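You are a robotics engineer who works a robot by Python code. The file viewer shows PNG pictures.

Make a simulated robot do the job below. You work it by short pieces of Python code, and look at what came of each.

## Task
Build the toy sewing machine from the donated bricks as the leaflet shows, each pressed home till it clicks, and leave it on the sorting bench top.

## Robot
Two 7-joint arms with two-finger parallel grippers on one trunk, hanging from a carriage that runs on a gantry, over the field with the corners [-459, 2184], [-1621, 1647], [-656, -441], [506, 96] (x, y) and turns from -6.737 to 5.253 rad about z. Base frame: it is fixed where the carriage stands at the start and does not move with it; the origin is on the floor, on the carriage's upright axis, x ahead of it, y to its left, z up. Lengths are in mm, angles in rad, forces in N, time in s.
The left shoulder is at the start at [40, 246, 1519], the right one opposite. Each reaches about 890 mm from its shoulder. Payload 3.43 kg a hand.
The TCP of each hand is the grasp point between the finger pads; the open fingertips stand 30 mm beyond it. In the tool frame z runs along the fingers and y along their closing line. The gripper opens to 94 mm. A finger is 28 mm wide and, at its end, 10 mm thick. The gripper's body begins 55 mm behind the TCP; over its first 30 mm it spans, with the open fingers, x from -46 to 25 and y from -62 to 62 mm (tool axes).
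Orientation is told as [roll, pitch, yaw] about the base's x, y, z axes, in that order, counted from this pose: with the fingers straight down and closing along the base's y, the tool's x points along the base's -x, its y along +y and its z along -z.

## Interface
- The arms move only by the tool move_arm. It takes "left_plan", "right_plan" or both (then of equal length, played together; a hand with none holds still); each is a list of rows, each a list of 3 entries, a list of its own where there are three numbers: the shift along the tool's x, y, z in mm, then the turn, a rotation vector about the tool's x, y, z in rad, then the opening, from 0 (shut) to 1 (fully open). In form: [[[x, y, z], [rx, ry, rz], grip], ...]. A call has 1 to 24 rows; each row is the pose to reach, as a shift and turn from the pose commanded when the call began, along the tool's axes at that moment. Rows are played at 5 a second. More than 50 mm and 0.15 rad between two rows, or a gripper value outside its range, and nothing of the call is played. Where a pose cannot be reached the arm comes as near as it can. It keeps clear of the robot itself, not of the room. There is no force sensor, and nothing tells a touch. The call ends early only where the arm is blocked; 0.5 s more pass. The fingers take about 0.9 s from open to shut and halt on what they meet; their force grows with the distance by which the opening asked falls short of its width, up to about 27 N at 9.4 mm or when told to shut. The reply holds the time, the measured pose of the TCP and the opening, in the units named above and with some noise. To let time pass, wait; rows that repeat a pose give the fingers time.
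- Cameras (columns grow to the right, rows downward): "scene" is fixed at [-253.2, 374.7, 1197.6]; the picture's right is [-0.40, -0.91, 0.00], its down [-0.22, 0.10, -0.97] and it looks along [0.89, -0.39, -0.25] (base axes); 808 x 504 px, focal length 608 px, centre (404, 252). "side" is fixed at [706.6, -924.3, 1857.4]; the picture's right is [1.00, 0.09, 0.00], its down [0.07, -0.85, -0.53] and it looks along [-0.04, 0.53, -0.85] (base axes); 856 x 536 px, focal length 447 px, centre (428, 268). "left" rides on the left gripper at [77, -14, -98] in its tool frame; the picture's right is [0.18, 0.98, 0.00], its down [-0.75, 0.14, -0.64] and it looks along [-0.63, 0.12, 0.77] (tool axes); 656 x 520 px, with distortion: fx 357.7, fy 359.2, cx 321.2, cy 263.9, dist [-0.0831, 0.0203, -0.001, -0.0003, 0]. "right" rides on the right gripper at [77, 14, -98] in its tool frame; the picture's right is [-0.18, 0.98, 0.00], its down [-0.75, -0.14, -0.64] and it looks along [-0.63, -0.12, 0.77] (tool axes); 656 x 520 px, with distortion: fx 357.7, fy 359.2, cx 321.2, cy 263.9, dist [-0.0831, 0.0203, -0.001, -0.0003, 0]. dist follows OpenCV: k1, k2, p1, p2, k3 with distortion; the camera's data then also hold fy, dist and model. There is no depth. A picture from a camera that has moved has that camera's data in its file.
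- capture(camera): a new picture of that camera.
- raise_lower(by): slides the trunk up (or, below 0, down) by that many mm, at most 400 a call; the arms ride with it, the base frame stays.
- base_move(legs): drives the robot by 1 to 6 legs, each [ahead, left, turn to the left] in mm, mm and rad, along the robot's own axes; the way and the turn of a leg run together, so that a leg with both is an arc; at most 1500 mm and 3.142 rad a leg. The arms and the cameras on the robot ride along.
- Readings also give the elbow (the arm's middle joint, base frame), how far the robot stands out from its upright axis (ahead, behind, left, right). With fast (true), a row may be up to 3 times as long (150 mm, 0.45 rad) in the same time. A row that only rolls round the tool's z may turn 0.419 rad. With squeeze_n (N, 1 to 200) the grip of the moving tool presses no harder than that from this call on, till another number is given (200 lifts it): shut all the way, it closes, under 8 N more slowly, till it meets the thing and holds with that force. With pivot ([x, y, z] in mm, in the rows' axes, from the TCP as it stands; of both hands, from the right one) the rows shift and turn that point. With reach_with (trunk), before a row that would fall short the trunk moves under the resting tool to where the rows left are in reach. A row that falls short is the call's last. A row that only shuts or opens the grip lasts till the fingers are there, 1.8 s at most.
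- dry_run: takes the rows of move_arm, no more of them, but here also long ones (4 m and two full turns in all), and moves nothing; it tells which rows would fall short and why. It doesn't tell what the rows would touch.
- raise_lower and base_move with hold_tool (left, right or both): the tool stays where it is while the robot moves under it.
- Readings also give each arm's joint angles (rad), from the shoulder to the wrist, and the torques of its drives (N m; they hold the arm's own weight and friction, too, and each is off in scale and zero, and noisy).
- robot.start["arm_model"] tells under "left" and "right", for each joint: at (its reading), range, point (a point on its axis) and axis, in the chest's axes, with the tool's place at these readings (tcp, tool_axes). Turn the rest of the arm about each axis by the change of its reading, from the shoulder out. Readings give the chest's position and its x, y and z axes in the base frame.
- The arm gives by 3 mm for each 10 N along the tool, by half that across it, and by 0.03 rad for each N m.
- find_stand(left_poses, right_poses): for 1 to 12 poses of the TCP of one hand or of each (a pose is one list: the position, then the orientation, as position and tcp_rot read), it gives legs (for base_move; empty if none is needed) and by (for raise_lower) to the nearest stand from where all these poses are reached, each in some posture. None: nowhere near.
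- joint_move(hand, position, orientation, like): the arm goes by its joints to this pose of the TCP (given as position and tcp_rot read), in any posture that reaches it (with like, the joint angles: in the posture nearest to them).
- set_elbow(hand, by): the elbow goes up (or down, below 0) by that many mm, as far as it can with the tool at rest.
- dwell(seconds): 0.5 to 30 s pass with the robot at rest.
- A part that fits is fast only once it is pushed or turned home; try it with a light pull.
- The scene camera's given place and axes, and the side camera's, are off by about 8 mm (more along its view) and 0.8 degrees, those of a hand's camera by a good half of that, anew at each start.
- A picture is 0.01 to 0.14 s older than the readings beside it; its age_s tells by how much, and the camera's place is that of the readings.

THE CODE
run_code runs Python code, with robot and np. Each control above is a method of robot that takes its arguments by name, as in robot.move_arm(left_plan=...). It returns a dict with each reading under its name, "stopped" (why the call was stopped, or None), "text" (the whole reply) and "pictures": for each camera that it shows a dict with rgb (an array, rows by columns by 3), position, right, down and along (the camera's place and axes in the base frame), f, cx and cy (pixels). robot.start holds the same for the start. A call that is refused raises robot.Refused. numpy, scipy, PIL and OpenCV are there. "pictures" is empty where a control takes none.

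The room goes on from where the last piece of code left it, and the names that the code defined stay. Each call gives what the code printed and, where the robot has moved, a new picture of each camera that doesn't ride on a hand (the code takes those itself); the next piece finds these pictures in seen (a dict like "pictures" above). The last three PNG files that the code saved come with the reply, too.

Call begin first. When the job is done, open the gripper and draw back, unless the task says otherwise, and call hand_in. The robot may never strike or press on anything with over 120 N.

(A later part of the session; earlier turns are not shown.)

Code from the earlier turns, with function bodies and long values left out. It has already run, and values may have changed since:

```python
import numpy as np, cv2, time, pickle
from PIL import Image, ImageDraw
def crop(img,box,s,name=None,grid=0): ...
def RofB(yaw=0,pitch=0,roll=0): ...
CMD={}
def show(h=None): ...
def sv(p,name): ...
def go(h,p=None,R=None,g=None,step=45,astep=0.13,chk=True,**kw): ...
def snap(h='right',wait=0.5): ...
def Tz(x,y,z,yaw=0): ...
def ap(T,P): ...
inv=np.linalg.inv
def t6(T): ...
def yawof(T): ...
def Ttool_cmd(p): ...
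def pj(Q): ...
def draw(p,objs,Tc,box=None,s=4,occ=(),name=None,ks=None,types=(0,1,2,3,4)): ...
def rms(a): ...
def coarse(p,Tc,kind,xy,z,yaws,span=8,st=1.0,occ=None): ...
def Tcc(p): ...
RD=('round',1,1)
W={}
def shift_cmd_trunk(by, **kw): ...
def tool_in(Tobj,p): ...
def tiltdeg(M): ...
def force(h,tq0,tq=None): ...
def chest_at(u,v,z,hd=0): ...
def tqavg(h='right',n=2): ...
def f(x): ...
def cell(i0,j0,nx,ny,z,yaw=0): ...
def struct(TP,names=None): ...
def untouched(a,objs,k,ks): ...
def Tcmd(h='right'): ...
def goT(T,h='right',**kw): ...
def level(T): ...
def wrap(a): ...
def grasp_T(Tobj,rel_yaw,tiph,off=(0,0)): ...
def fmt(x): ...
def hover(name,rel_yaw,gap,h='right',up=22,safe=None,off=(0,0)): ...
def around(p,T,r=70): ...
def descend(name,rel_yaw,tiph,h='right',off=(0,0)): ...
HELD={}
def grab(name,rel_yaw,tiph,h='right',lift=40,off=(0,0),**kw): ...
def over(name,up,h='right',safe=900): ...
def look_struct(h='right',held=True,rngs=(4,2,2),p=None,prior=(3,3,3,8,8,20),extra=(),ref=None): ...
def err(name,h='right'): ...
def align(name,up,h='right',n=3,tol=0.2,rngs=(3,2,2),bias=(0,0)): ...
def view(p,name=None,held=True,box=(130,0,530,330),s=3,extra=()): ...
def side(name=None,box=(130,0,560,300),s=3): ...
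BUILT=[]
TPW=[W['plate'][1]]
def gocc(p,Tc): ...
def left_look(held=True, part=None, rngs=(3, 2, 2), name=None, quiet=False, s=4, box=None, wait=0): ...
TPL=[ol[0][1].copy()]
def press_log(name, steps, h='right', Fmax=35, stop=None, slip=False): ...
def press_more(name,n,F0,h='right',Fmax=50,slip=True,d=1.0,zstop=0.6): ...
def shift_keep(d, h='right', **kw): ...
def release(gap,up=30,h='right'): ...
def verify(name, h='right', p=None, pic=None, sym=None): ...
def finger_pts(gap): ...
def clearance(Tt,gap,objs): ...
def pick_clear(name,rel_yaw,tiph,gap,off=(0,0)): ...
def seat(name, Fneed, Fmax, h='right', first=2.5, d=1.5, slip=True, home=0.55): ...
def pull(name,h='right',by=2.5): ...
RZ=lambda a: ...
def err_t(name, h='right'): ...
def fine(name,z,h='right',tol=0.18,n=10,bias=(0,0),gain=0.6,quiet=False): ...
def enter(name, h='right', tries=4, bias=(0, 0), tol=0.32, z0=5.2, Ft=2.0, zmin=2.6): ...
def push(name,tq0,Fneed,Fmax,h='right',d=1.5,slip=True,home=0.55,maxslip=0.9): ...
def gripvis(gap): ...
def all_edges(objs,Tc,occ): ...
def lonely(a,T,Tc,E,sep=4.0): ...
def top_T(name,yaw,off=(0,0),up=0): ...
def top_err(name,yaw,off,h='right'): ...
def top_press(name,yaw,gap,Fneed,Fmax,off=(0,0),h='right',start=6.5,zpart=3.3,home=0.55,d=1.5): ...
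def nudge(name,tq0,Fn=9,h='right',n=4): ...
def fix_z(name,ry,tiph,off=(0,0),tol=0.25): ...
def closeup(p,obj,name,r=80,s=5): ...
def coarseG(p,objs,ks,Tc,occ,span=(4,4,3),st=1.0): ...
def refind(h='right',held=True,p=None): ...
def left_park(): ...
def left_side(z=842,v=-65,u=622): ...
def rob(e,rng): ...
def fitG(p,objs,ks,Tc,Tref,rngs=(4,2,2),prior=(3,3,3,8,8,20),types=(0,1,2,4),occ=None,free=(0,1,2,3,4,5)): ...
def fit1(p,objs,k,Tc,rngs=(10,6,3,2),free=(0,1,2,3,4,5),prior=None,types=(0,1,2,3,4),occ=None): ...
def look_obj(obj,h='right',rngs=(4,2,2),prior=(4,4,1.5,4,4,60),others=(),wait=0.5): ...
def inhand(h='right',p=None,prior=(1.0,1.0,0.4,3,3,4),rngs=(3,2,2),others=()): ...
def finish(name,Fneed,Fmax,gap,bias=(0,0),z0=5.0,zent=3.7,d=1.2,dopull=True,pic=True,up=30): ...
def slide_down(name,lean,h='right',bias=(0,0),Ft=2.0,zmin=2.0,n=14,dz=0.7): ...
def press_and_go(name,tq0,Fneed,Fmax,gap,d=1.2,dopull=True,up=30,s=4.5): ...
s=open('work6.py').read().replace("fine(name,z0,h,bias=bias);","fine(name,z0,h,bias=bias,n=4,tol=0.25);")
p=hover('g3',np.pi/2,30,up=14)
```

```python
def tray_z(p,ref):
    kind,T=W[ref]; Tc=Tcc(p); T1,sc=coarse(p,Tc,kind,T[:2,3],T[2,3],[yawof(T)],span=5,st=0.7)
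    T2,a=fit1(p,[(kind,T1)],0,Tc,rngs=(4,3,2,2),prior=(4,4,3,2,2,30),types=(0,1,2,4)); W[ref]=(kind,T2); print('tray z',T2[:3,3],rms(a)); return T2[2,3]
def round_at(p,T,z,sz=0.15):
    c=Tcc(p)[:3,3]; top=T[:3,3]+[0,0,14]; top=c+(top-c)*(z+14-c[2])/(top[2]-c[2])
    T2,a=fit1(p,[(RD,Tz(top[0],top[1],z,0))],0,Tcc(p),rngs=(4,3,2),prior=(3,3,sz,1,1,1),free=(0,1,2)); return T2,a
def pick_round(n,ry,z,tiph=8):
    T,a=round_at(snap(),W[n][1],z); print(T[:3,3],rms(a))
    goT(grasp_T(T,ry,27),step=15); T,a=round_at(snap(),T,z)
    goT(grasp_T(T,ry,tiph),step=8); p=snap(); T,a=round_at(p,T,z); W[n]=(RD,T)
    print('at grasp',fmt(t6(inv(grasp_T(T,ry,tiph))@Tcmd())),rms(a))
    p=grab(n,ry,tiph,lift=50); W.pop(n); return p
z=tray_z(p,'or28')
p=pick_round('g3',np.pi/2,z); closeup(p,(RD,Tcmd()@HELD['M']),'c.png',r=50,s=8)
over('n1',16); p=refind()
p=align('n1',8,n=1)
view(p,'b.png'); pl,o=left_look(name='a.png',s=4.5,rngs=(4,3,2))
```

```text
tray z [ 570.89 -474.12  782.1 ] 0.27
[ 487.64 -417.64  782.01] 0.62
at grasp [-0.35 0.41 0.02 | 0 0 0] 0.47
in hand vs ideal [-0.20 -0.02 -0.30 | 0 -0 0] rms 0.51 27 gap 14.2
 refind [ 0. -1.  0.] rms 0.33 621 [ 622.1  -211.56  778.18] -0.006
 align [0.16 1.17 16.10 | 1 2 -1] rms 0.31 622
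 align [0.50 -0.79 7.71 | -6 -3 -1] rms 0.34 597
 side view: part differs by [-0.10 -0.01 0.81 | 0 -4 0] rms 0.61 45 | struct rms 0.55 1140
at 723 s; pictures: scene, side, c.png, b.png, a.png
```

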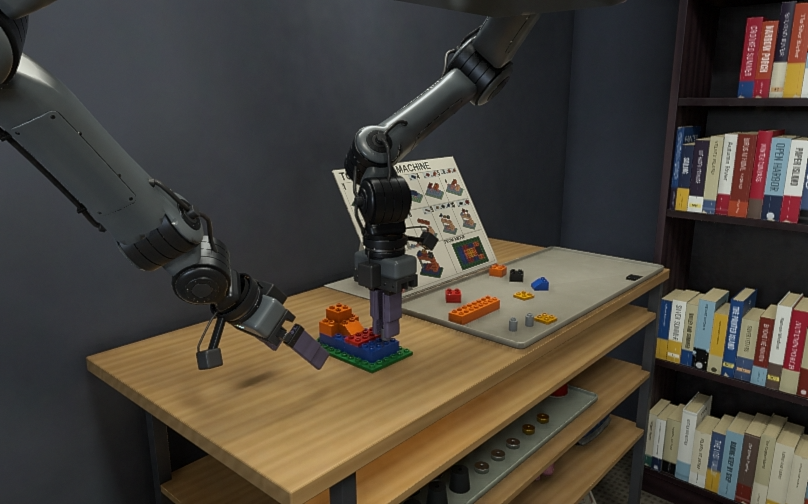

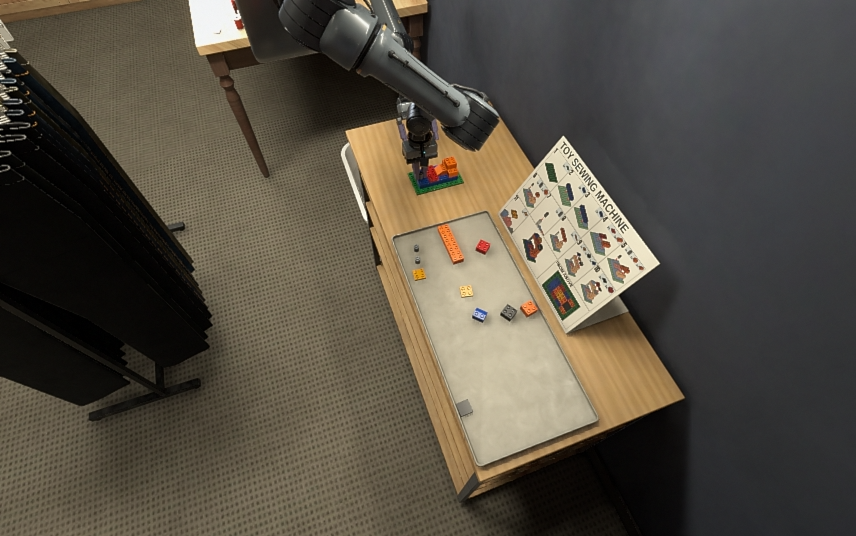

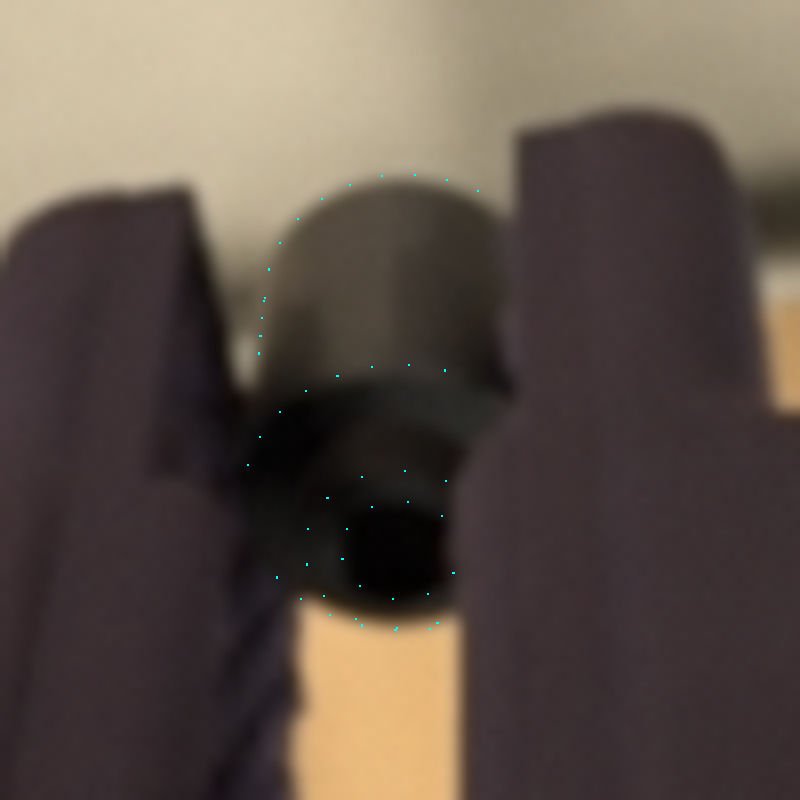

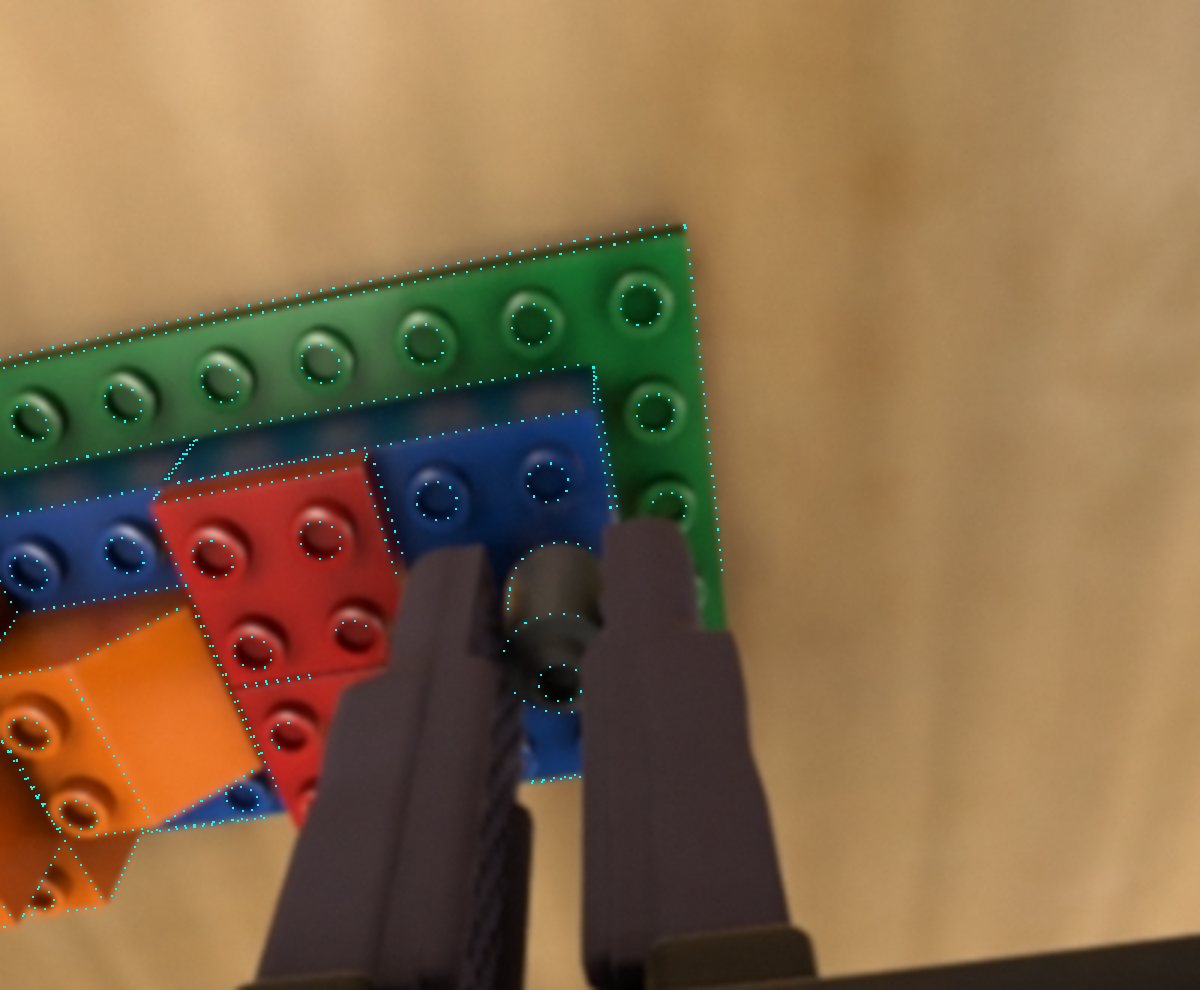

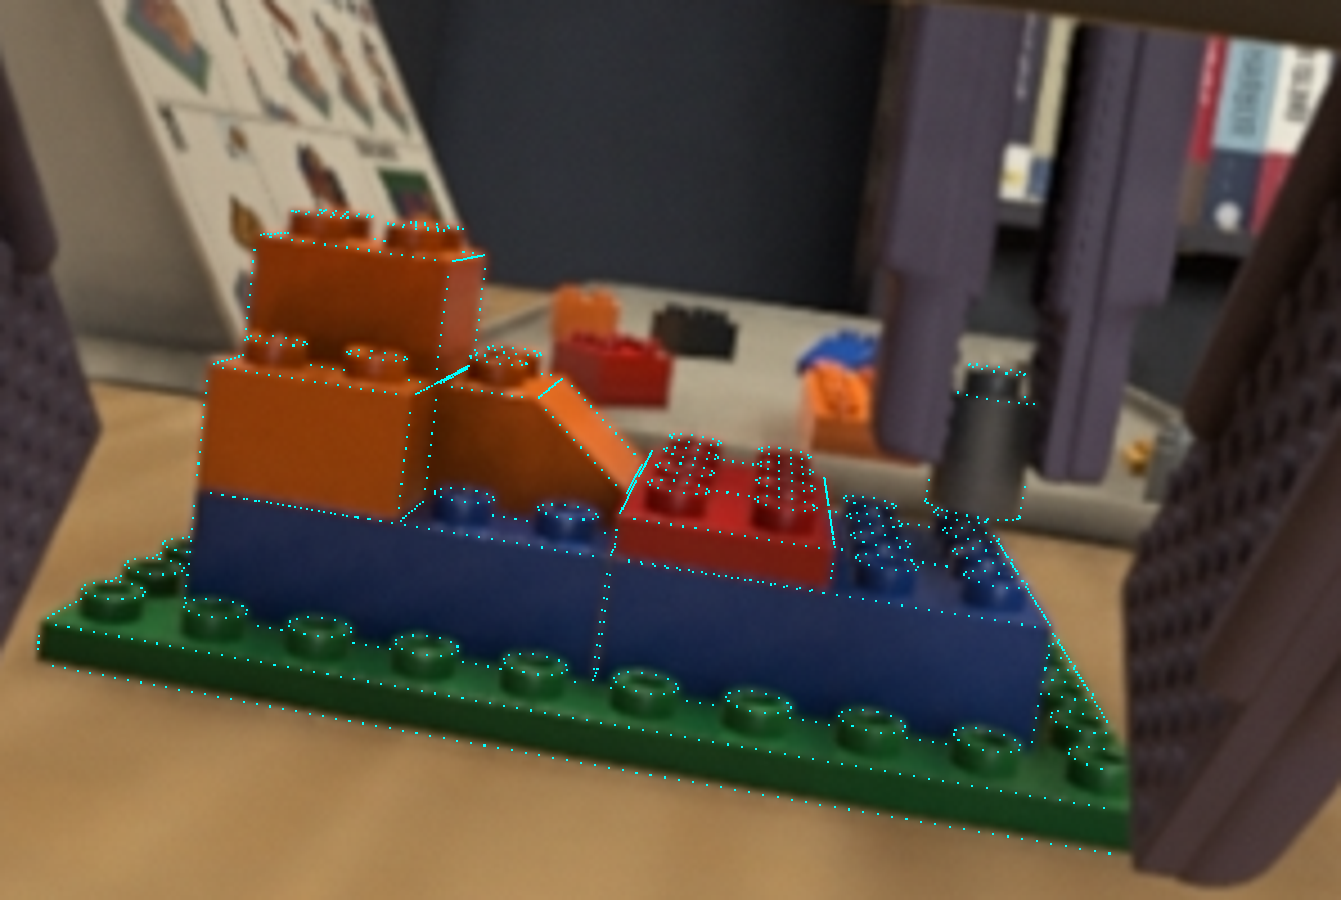

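```python
tq0,F=enter('n1',bias=(0,0.07),z0=5.0,zmin=2.0,Ft=1.8)
pl,o=left_look(name='a.png',s=4.5,rngs=(3,2)); print(fmt(err('n1')))
```

```text
fine (0.48 -1.05 2.72) (-0.29 -0.28 0.71) (-0.35 -0.26 -0.31) (0.43 0.45 -0.36) (0.37 0.41 -0.35) | [0.52 0.65 4.64 | -5 -3 -1] rms 0.34
 down (-0.46 -0.24 4.64 F0.3) (0.19 -0.02 3.93 F0.0) (0.45 -0.10 3.59 F3.1)
 fine (-0.00 -0.12 0.08) | [0.15 0.12 5.08 | -6 -3 -1] rms 0.35
 down (-0.15 -0.03 4.03 F0.0) (-0.08 -0.07 4.03 F-0.3) (-0.28 0.16 3.04 F-0.2) (-0.26 0.16 2.46 F0.9) (-0.27 0.14 2.37 F3.5)
 side view: part differs by [0.39 -0.01 0.84 | 0 -0 0] rms 0.64 37 | struct rms 0.55 1119
[-0.12 0.38 2.37 | -6 -2 -2]
at 738 s; pictures: scene, side, a.png
```

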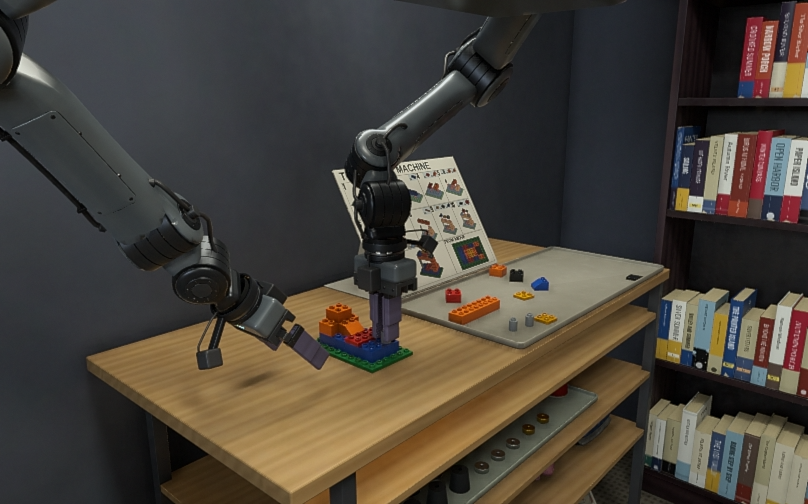

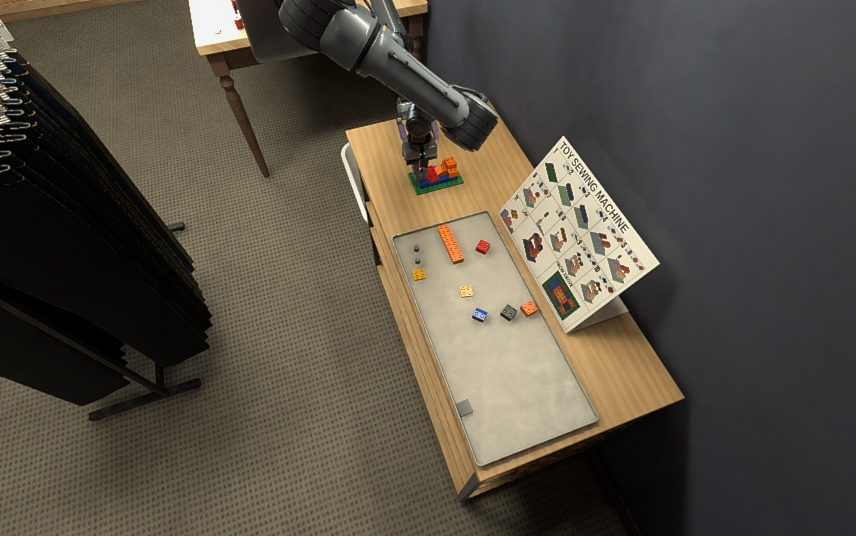

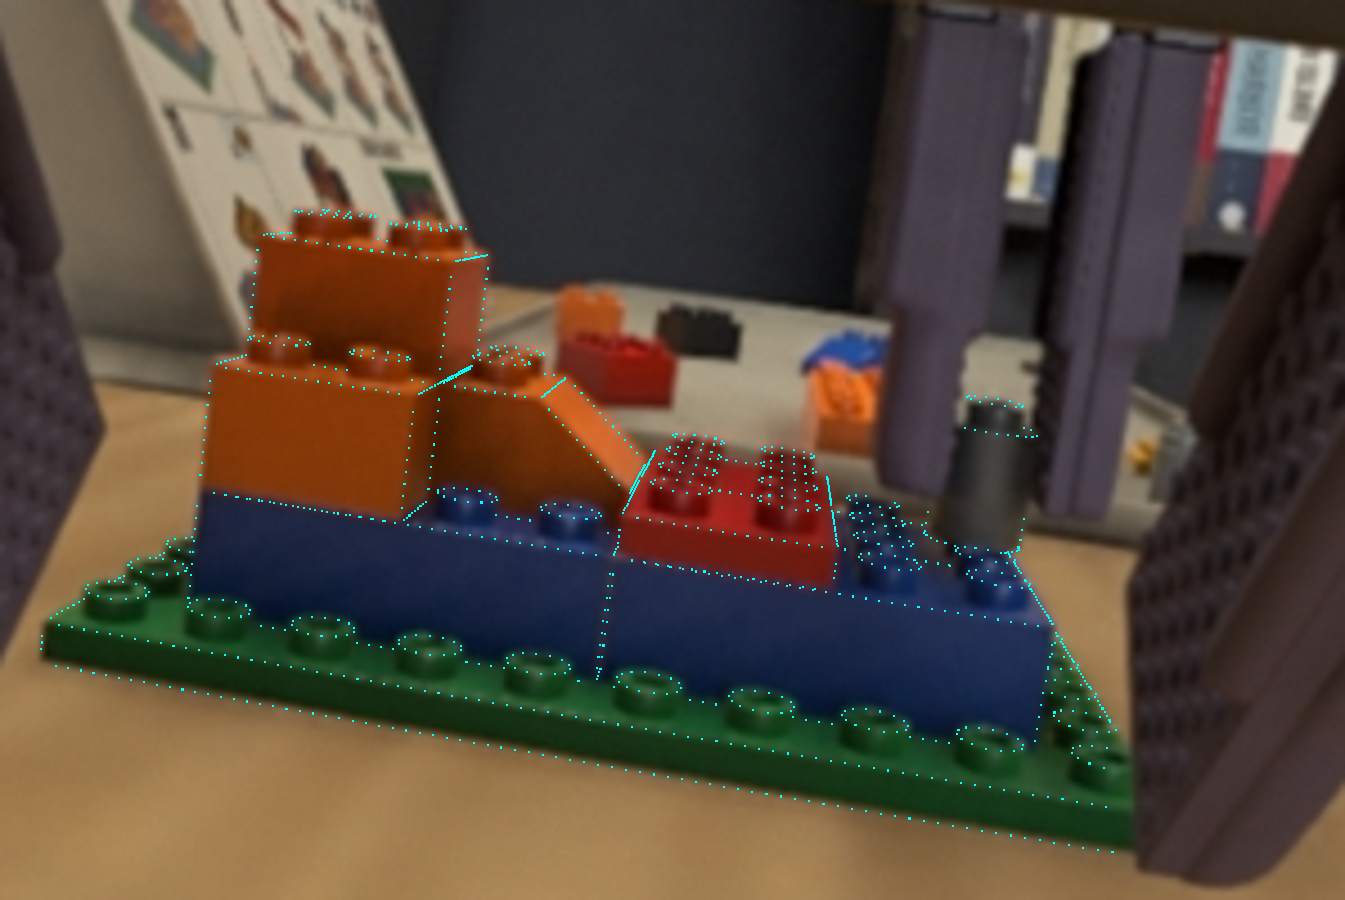

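```python
def press_and_go(name,tq0,Fneed,Fmax,gap,d=1.2,dopull=True,up=30,s=4.5,slip=True,travel=2.6):
    ze=err_t(name)[2]
    ok=push(name,tq0,Fneed,Fmax,home=ze-travel,d=d,slip=slip)
    if ok:
        if dopull: pull(name)
        release(gap,up=up); BUILT.append(name); p=verify(name,pic='b.png')
    pl,o=left_look(held=not ok,name='a.png',s=s,rngs=(4,3,2)); return ok
ok=press_and_go('n1',tq0,17,24,28,d=1.0,dopull=False,slip=False,travel=2.4)
```

```text
(-0.26 0.21 2.37) F 3.6 give 2.0 slip 0.00 rms 0.34
   (-0.24 0.20 1.09) F 4.9 give 1.7 slip 0.00 rms 0.34
   (-0.26 0.17 0.26) F 4.8 give 1.9 slip 0.00 rms 0.33
   (-0.25 0.17 -0.53) F 6.4 give 2.1 slip 0.00 rms 0.31
   (-0.25 0.17 -0.53) F 10.9 give 3.1 slip 0.00 rms 0.32
   (-0.25 0.17 -0.53) F 11.2 give 4.1 slip 0.00 rms 0.32
   (-0.24 0.17 -0.55) F 14.5 give 5.0 slip 0.00 rms 0.32
   (-0.19 0.15 -0.66) F 18.0 give 5.9 slip 0.00 rms 0.32
  unloaded [-0.05 0.31 -0.59 | -5 -3 -1] F [-0.  -0.3  0.1] HOME
verify n1 [0.01 -0.01 -0.43 | 0 6 0] rms 0.42 48 | rest 0.32 614 plate at [ 622.16 -210.51  777.33] -0.004
at 751 s; pictures: scene, side, b.png, a.png
```

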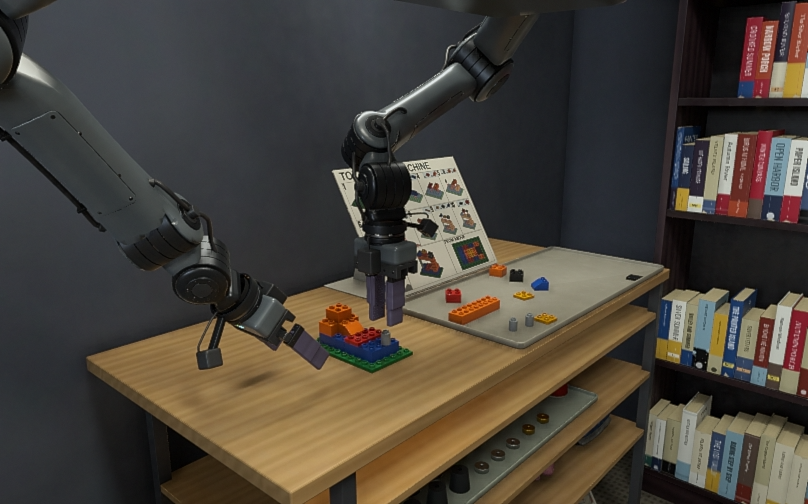

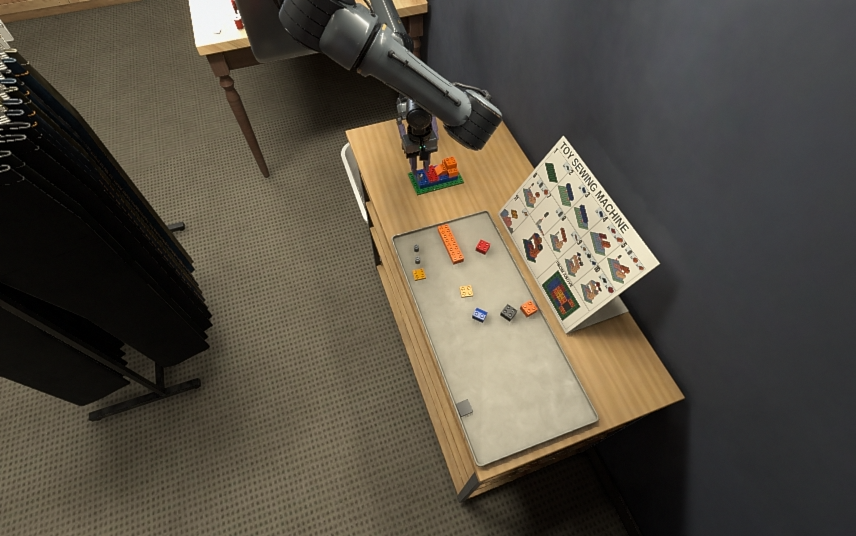

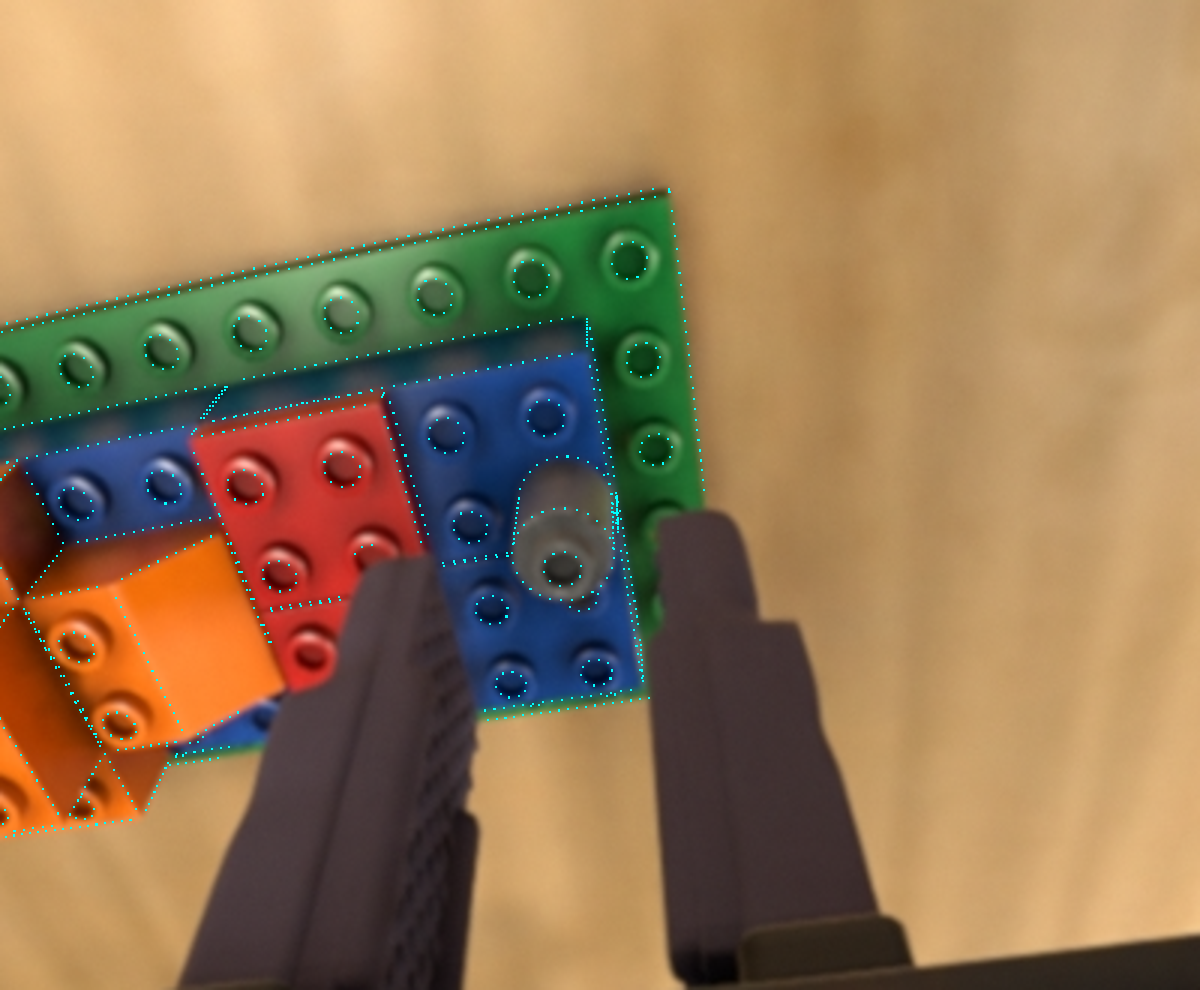

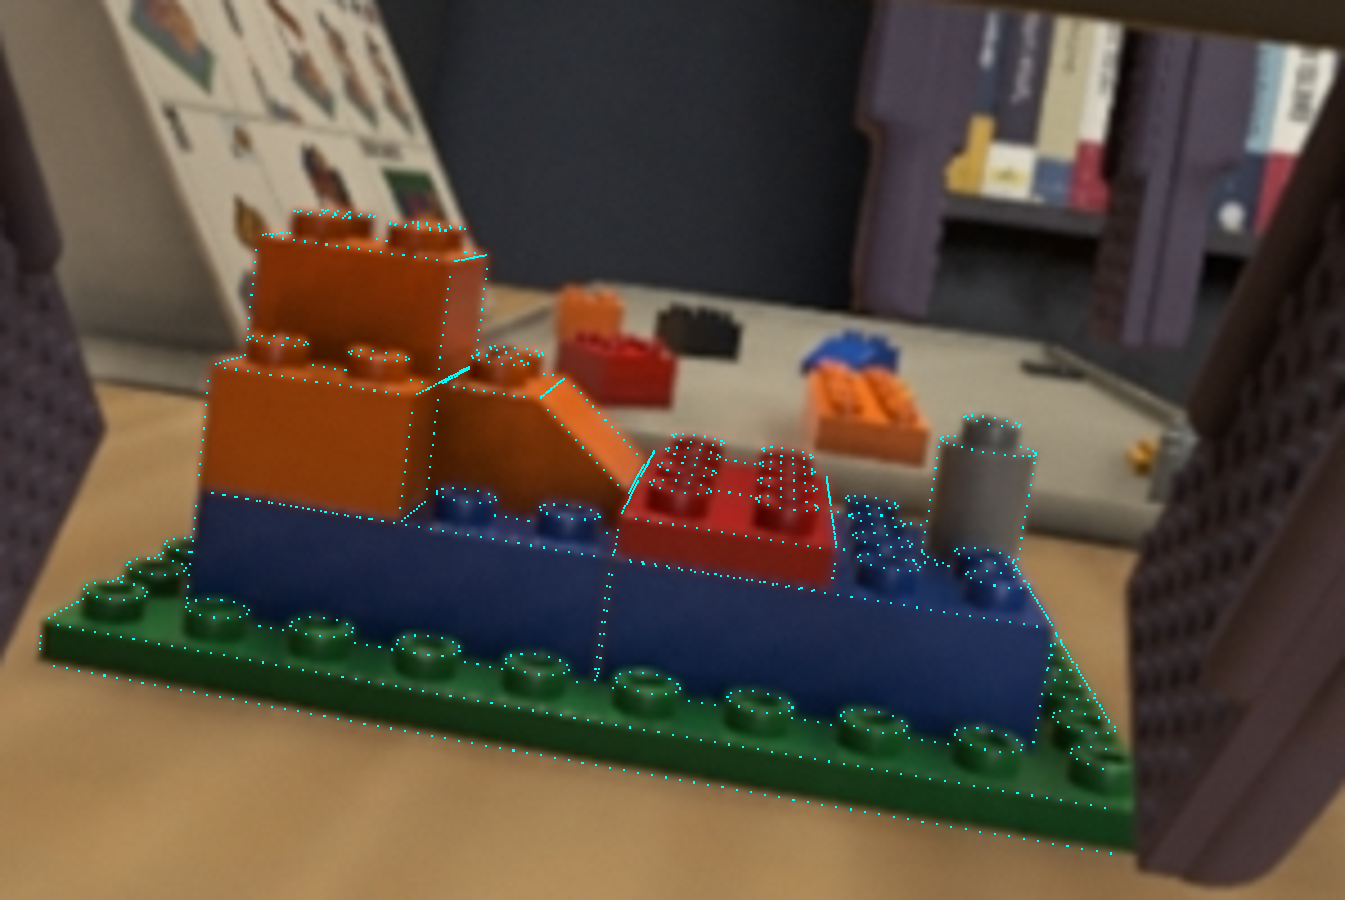

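```python
import glob,os,inspect
show()
print({k:(np.round(v[1][:3,3],1),round(yawof(v[1]),2)) for k,v in W.items()})
print(pick_clear('g2',np.pi/2,8,30),pick_clear('g1',np.pi/2,8,30))
p=hover('g2',np.pi/2,30,up=14,safe=930); z=tray_z(p,'or28'); closeup(p,W['g2'],'c.png')
sv(p,'d.png')
```

```text
left pos [619.89 -65.11 841.2 ] rpy [-0.002, -0.749, -1.57] gap 94.1 cmd-meas [2.11 0.11 0.8 ] q [0.922, 0.597, -2.084, 1.545, -0.11, 0.045, 0.716]
right pos [ 567.33 -217.19  874.4 ] rpy [-0.002, 0.002, 1.558] gap 28.5 cmd-meas [-1.39 -1.08 -2.44] q [0.922, 0.473, -1.857, 1.792, -1.093, -0.686, 1.25]
{'yelA': (array([ 451.8, -534.2,  781.5]), -0.1), 'g1': (array([ 462.5, -491.5,  782. ]), 0.0), 'g2': (array([ 473. , -451.9,  782. ]), 0.0), 'yelB': (array([ 555.7, -628.1,  781.5]), -0.2), 'or28': (array([ 570.9, -474.1,  782.1]), -1.57), 'redB': (array([ 654.3, -512.1,  781.5]), 0.73), 'bluS': (array([ 562.8, -706.4,  781.5]), -2.4), 'blk': (array([ 635.5, -730.8,  781.5]), 0.54), 'or22b': (array([ 690.5, -738.3,  781.5]), 0.18), 'tile': (array([ 432.1, -917.8,  781.5]), 0.04), 'plate': (array([ 619.2, -210.4,  781.5]), -0.0)}
(1.57, [(17.9, 'g1'), (50.8, 'or28'), (51.9, 'yelA')]) (1.57, [(11.7, 'yelA'), (17.9, 'g2'), (61.3, 'or28')])
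hover g2 [ 473.88 -453.57  779.94] -0.0 moved [0.85 -1.64 -2.06 | 1 -2 0] rms 0.44 69
tray z [ 571.44 -472.65  781.16] 0.28
at 754 s; pictures: scene, side, c.png, d.png
```

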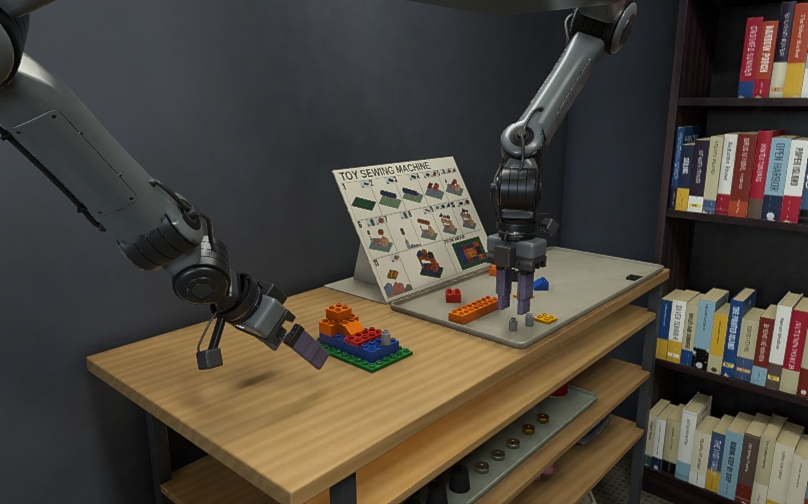

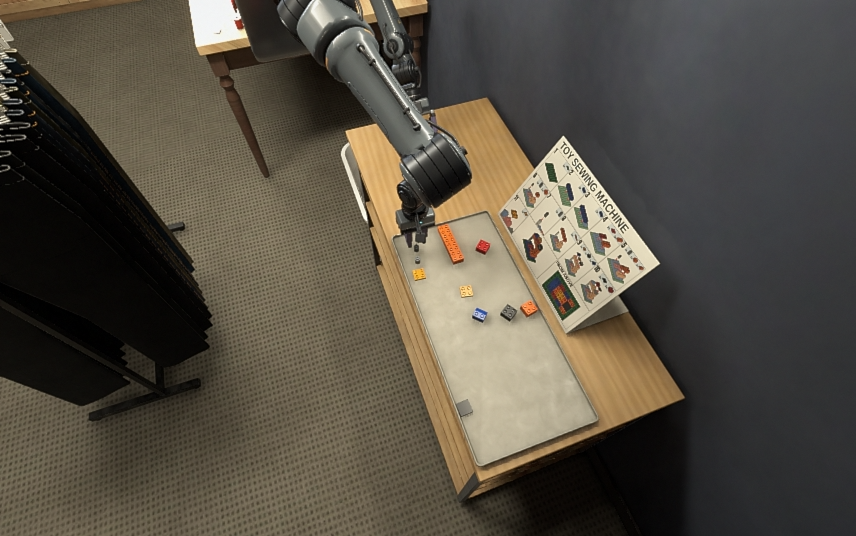

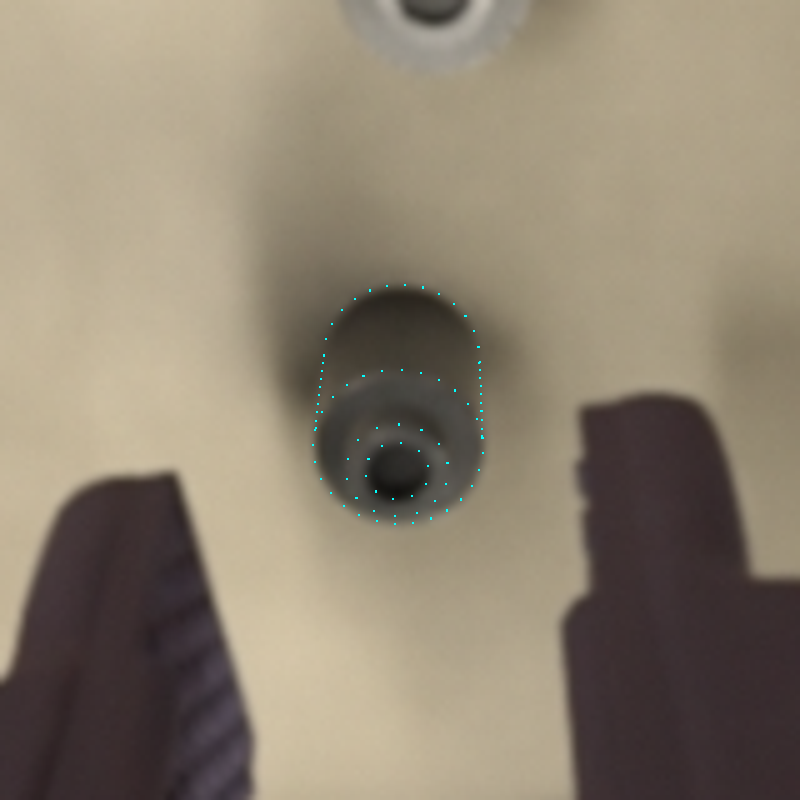

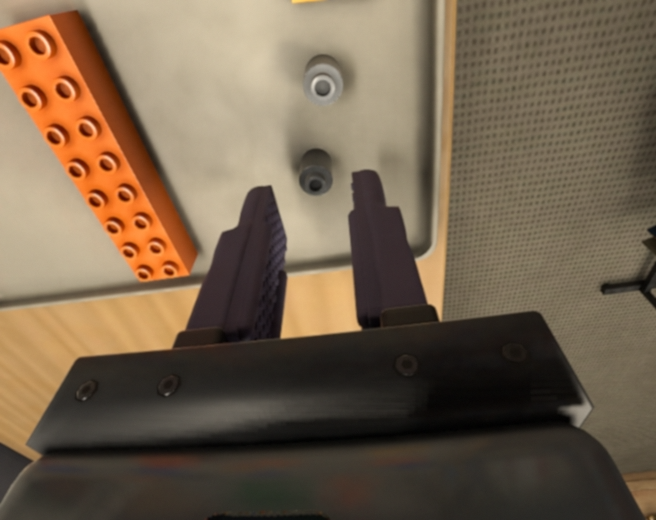

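```python
p=pick_round('g2',np.pi/2,z)
print(fmt(t6(inv(HELD['ideal'])@HELD['M'])), HELD.keys())
closeup(p,(RD,Ttool_cmd(p)@HELD['M']),'c.png')
```

```text
[ 473.7  -454.14  781.07] 0.5
at grasp [0.14 -0.39 0.05 | 0 0 0] 0.4
in hand vs ideal [0.18 0.44 -0.19 | 0 -0 0] rms 0.31 26 gap 14.4
[0.18 0.44 -0.19 | 0 -0 0] dict_keys(['name', 'kind', 'ideal', 'M0', 'M'])
at 761 s; pictures: scene, side, c.png
```

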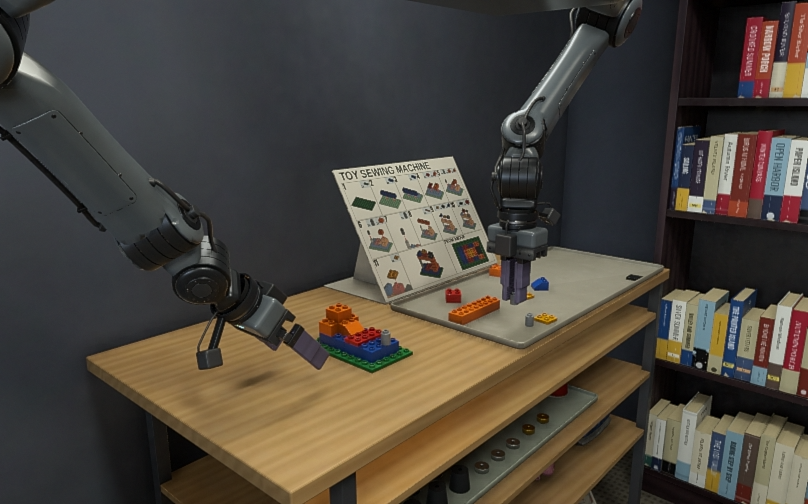

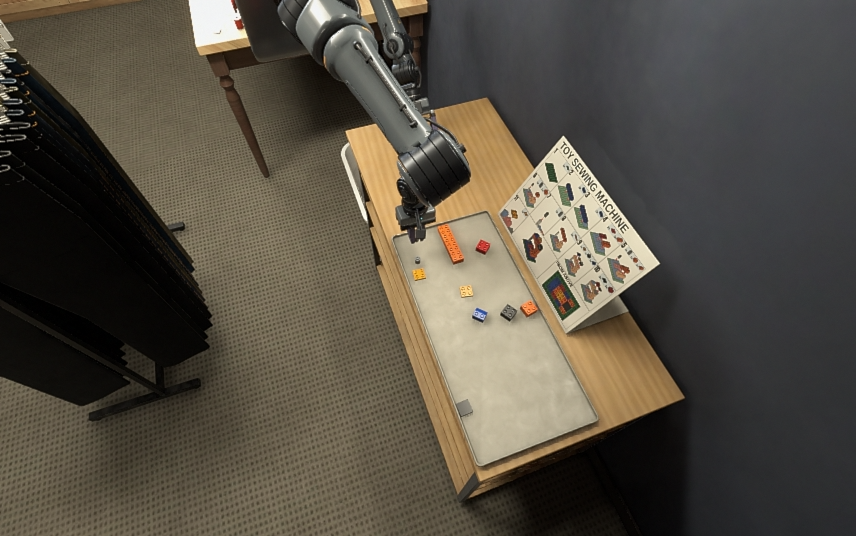

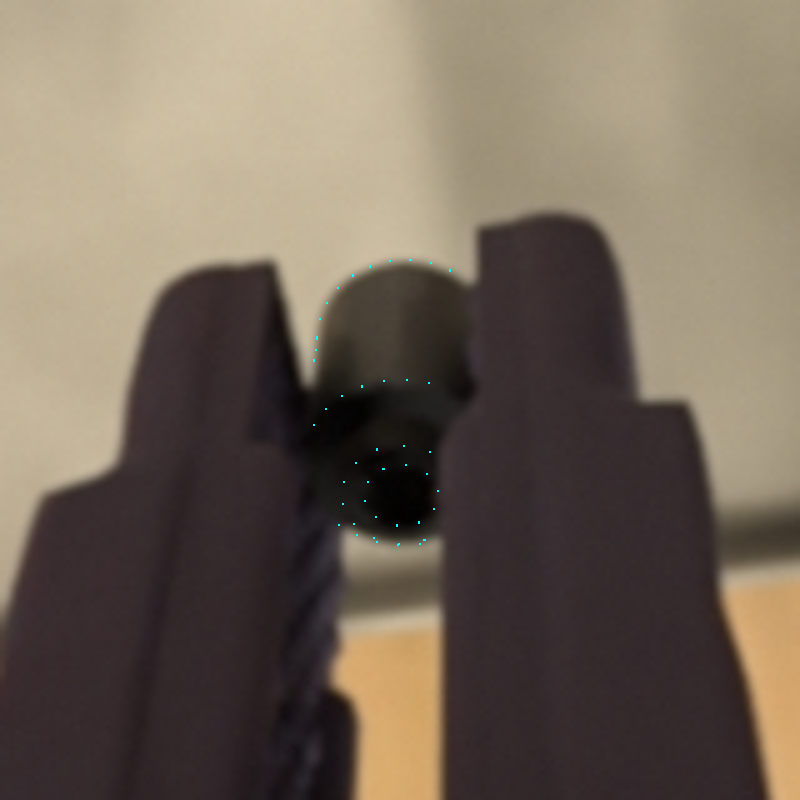

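```python
over('n2',16,safe=930); p=refind(); p=align('n2',8,n=1); view(p,'b.png'); pl,o=left_look(name='a.png',s=4.5,rngs=(4,3,2))
print(err_t('n2'))
```

```text
refind [0. 0. 0.] rms 0.32 638 [ 622.1  -210.82  777.82] -0.009
 align [0.24 -0.28 15.57 | 2 0 5] rms 0.31 637
 align [0.10 0.33 7.92 | 3 0 -3] rms 0.33 620
 side view: part differs by [-0.21 -0.01 1.84 | 0 -1 -0] rms 0.31 38 | struct rms 0.56 1156
[-0.05  0.16  7.92]
at 766 s; pictures: scene, side, b.png, a.png
```

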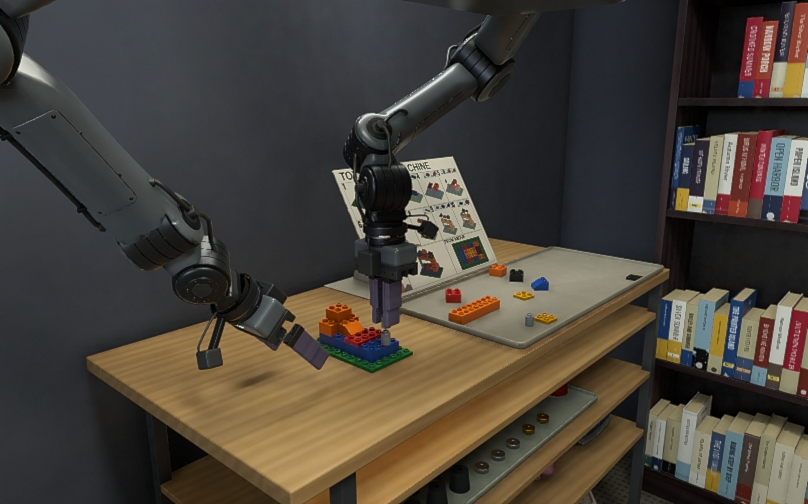

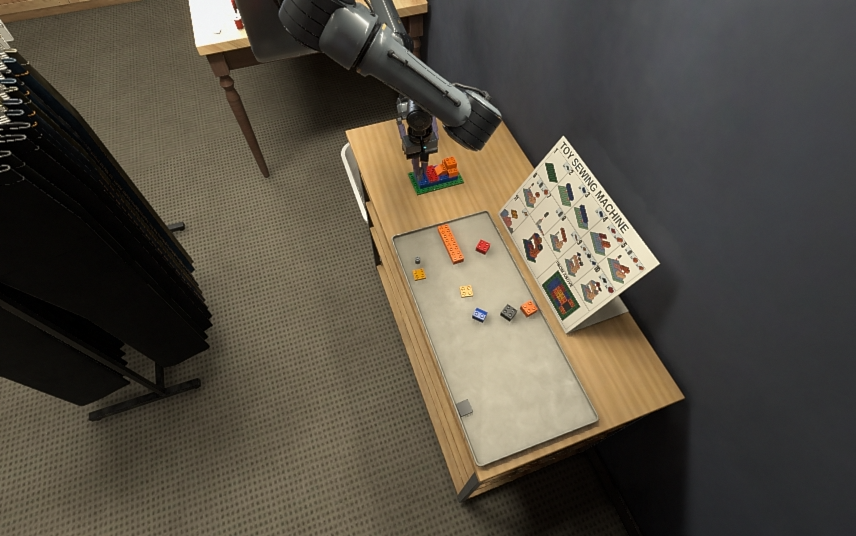

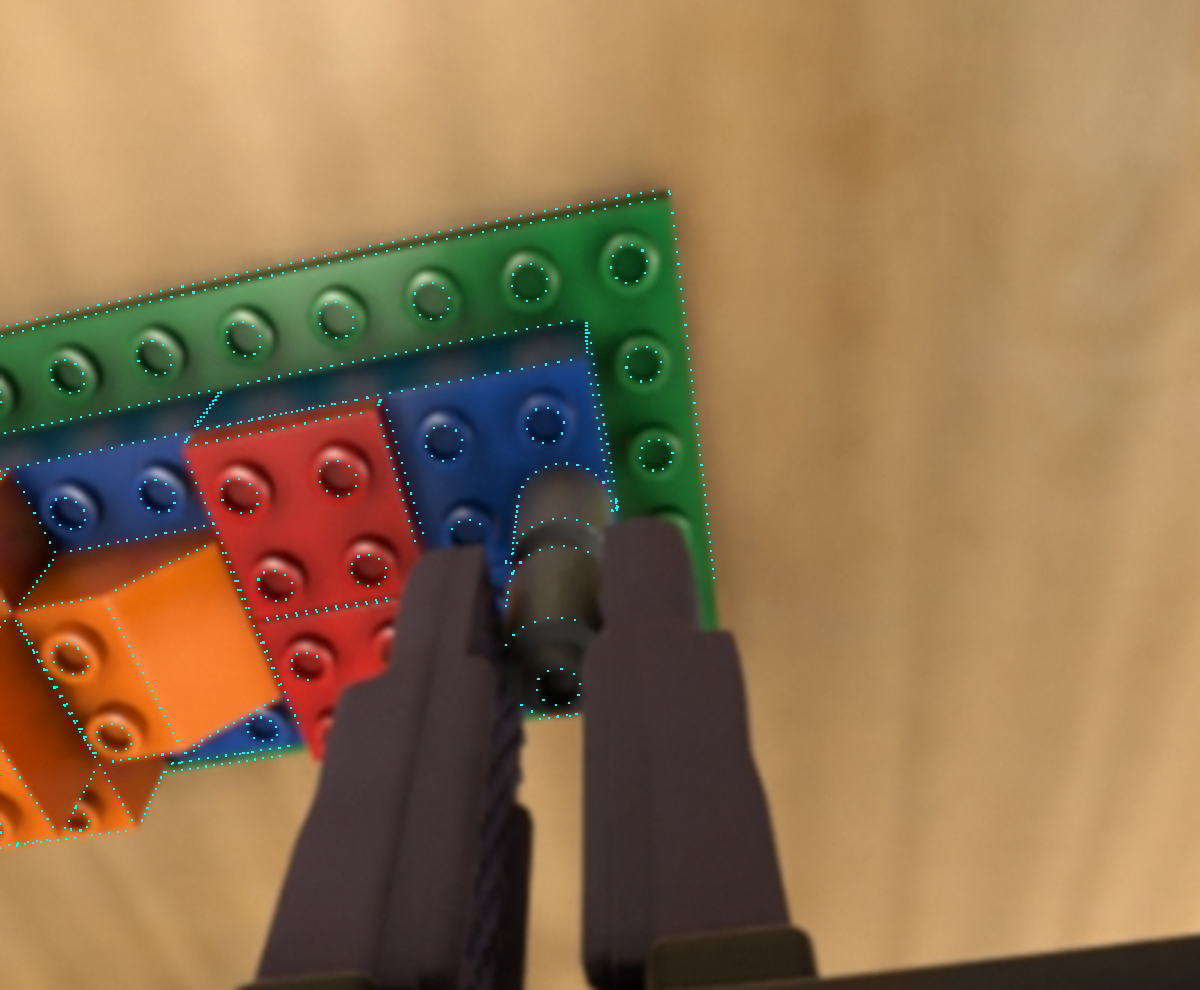

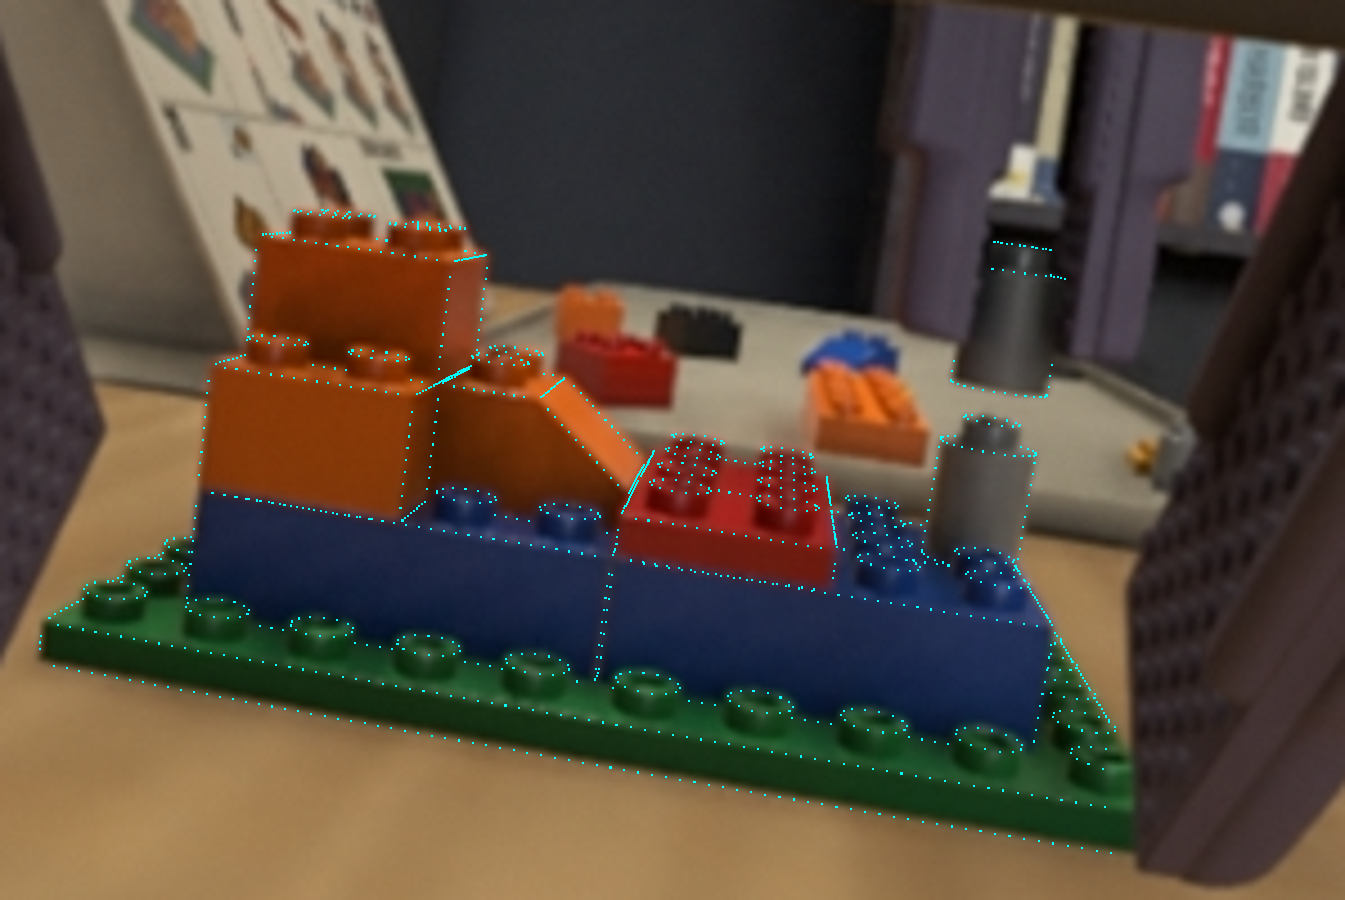

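```python
ims=[]
for i in range(3):
    p,a=look_struct(rngs=(3,2)); e=err_t('n2'); pl,o=left_look(rngs=(3,2)); print(e)
Tr=inv(TPW[0])@Tcmd('right'); Tc=Tcc(pl)
part=(RD,TPL[0]@Tr@HELD['M']); c=pj(ap(inv(Tc),part[1][:3,3][None]))[0]; box=(c[0]-30,c[1]-45,c[0]+30,c[1]+45)
a_=crop(pl,box,10).rotate(180); b_=draw(pl,struct(TPL[0])+[part],Tc,box=box,s=10,occ=gocc(pl,Tc),types=(0,1,2,3)).rotate(180)
a2=Image.fromarray((255*(np.array(a_)/255.)**0.6).astype(np.uint8))
im=Image.new('RGB',(1200,900)); im.paste(a2,(0,0)); im.paste(b_,(600,0)); im.save('a.png')
```

```text
side view: part differs by [-0.26 -0.01 1.85 | 0 -1 -0] rms 0.31 36 | struct rms 0.55 1146
[-0.04  0.13  7.93]
 side view: part differs by [-0.28 -0.01 1.85 | 0 -1 -0] rms 0.32 34 | struct rms 0.55 1156
[-0.03  0.12  7.91]
 side view: part differs by [-0.23 -0.01 1.87 | 0 -1 -0] rms 0.34 37 | struct rms 0.56 1167
[-0.03  0.16  7.91]
at 768 s; pictures: scene, side, a.png
```

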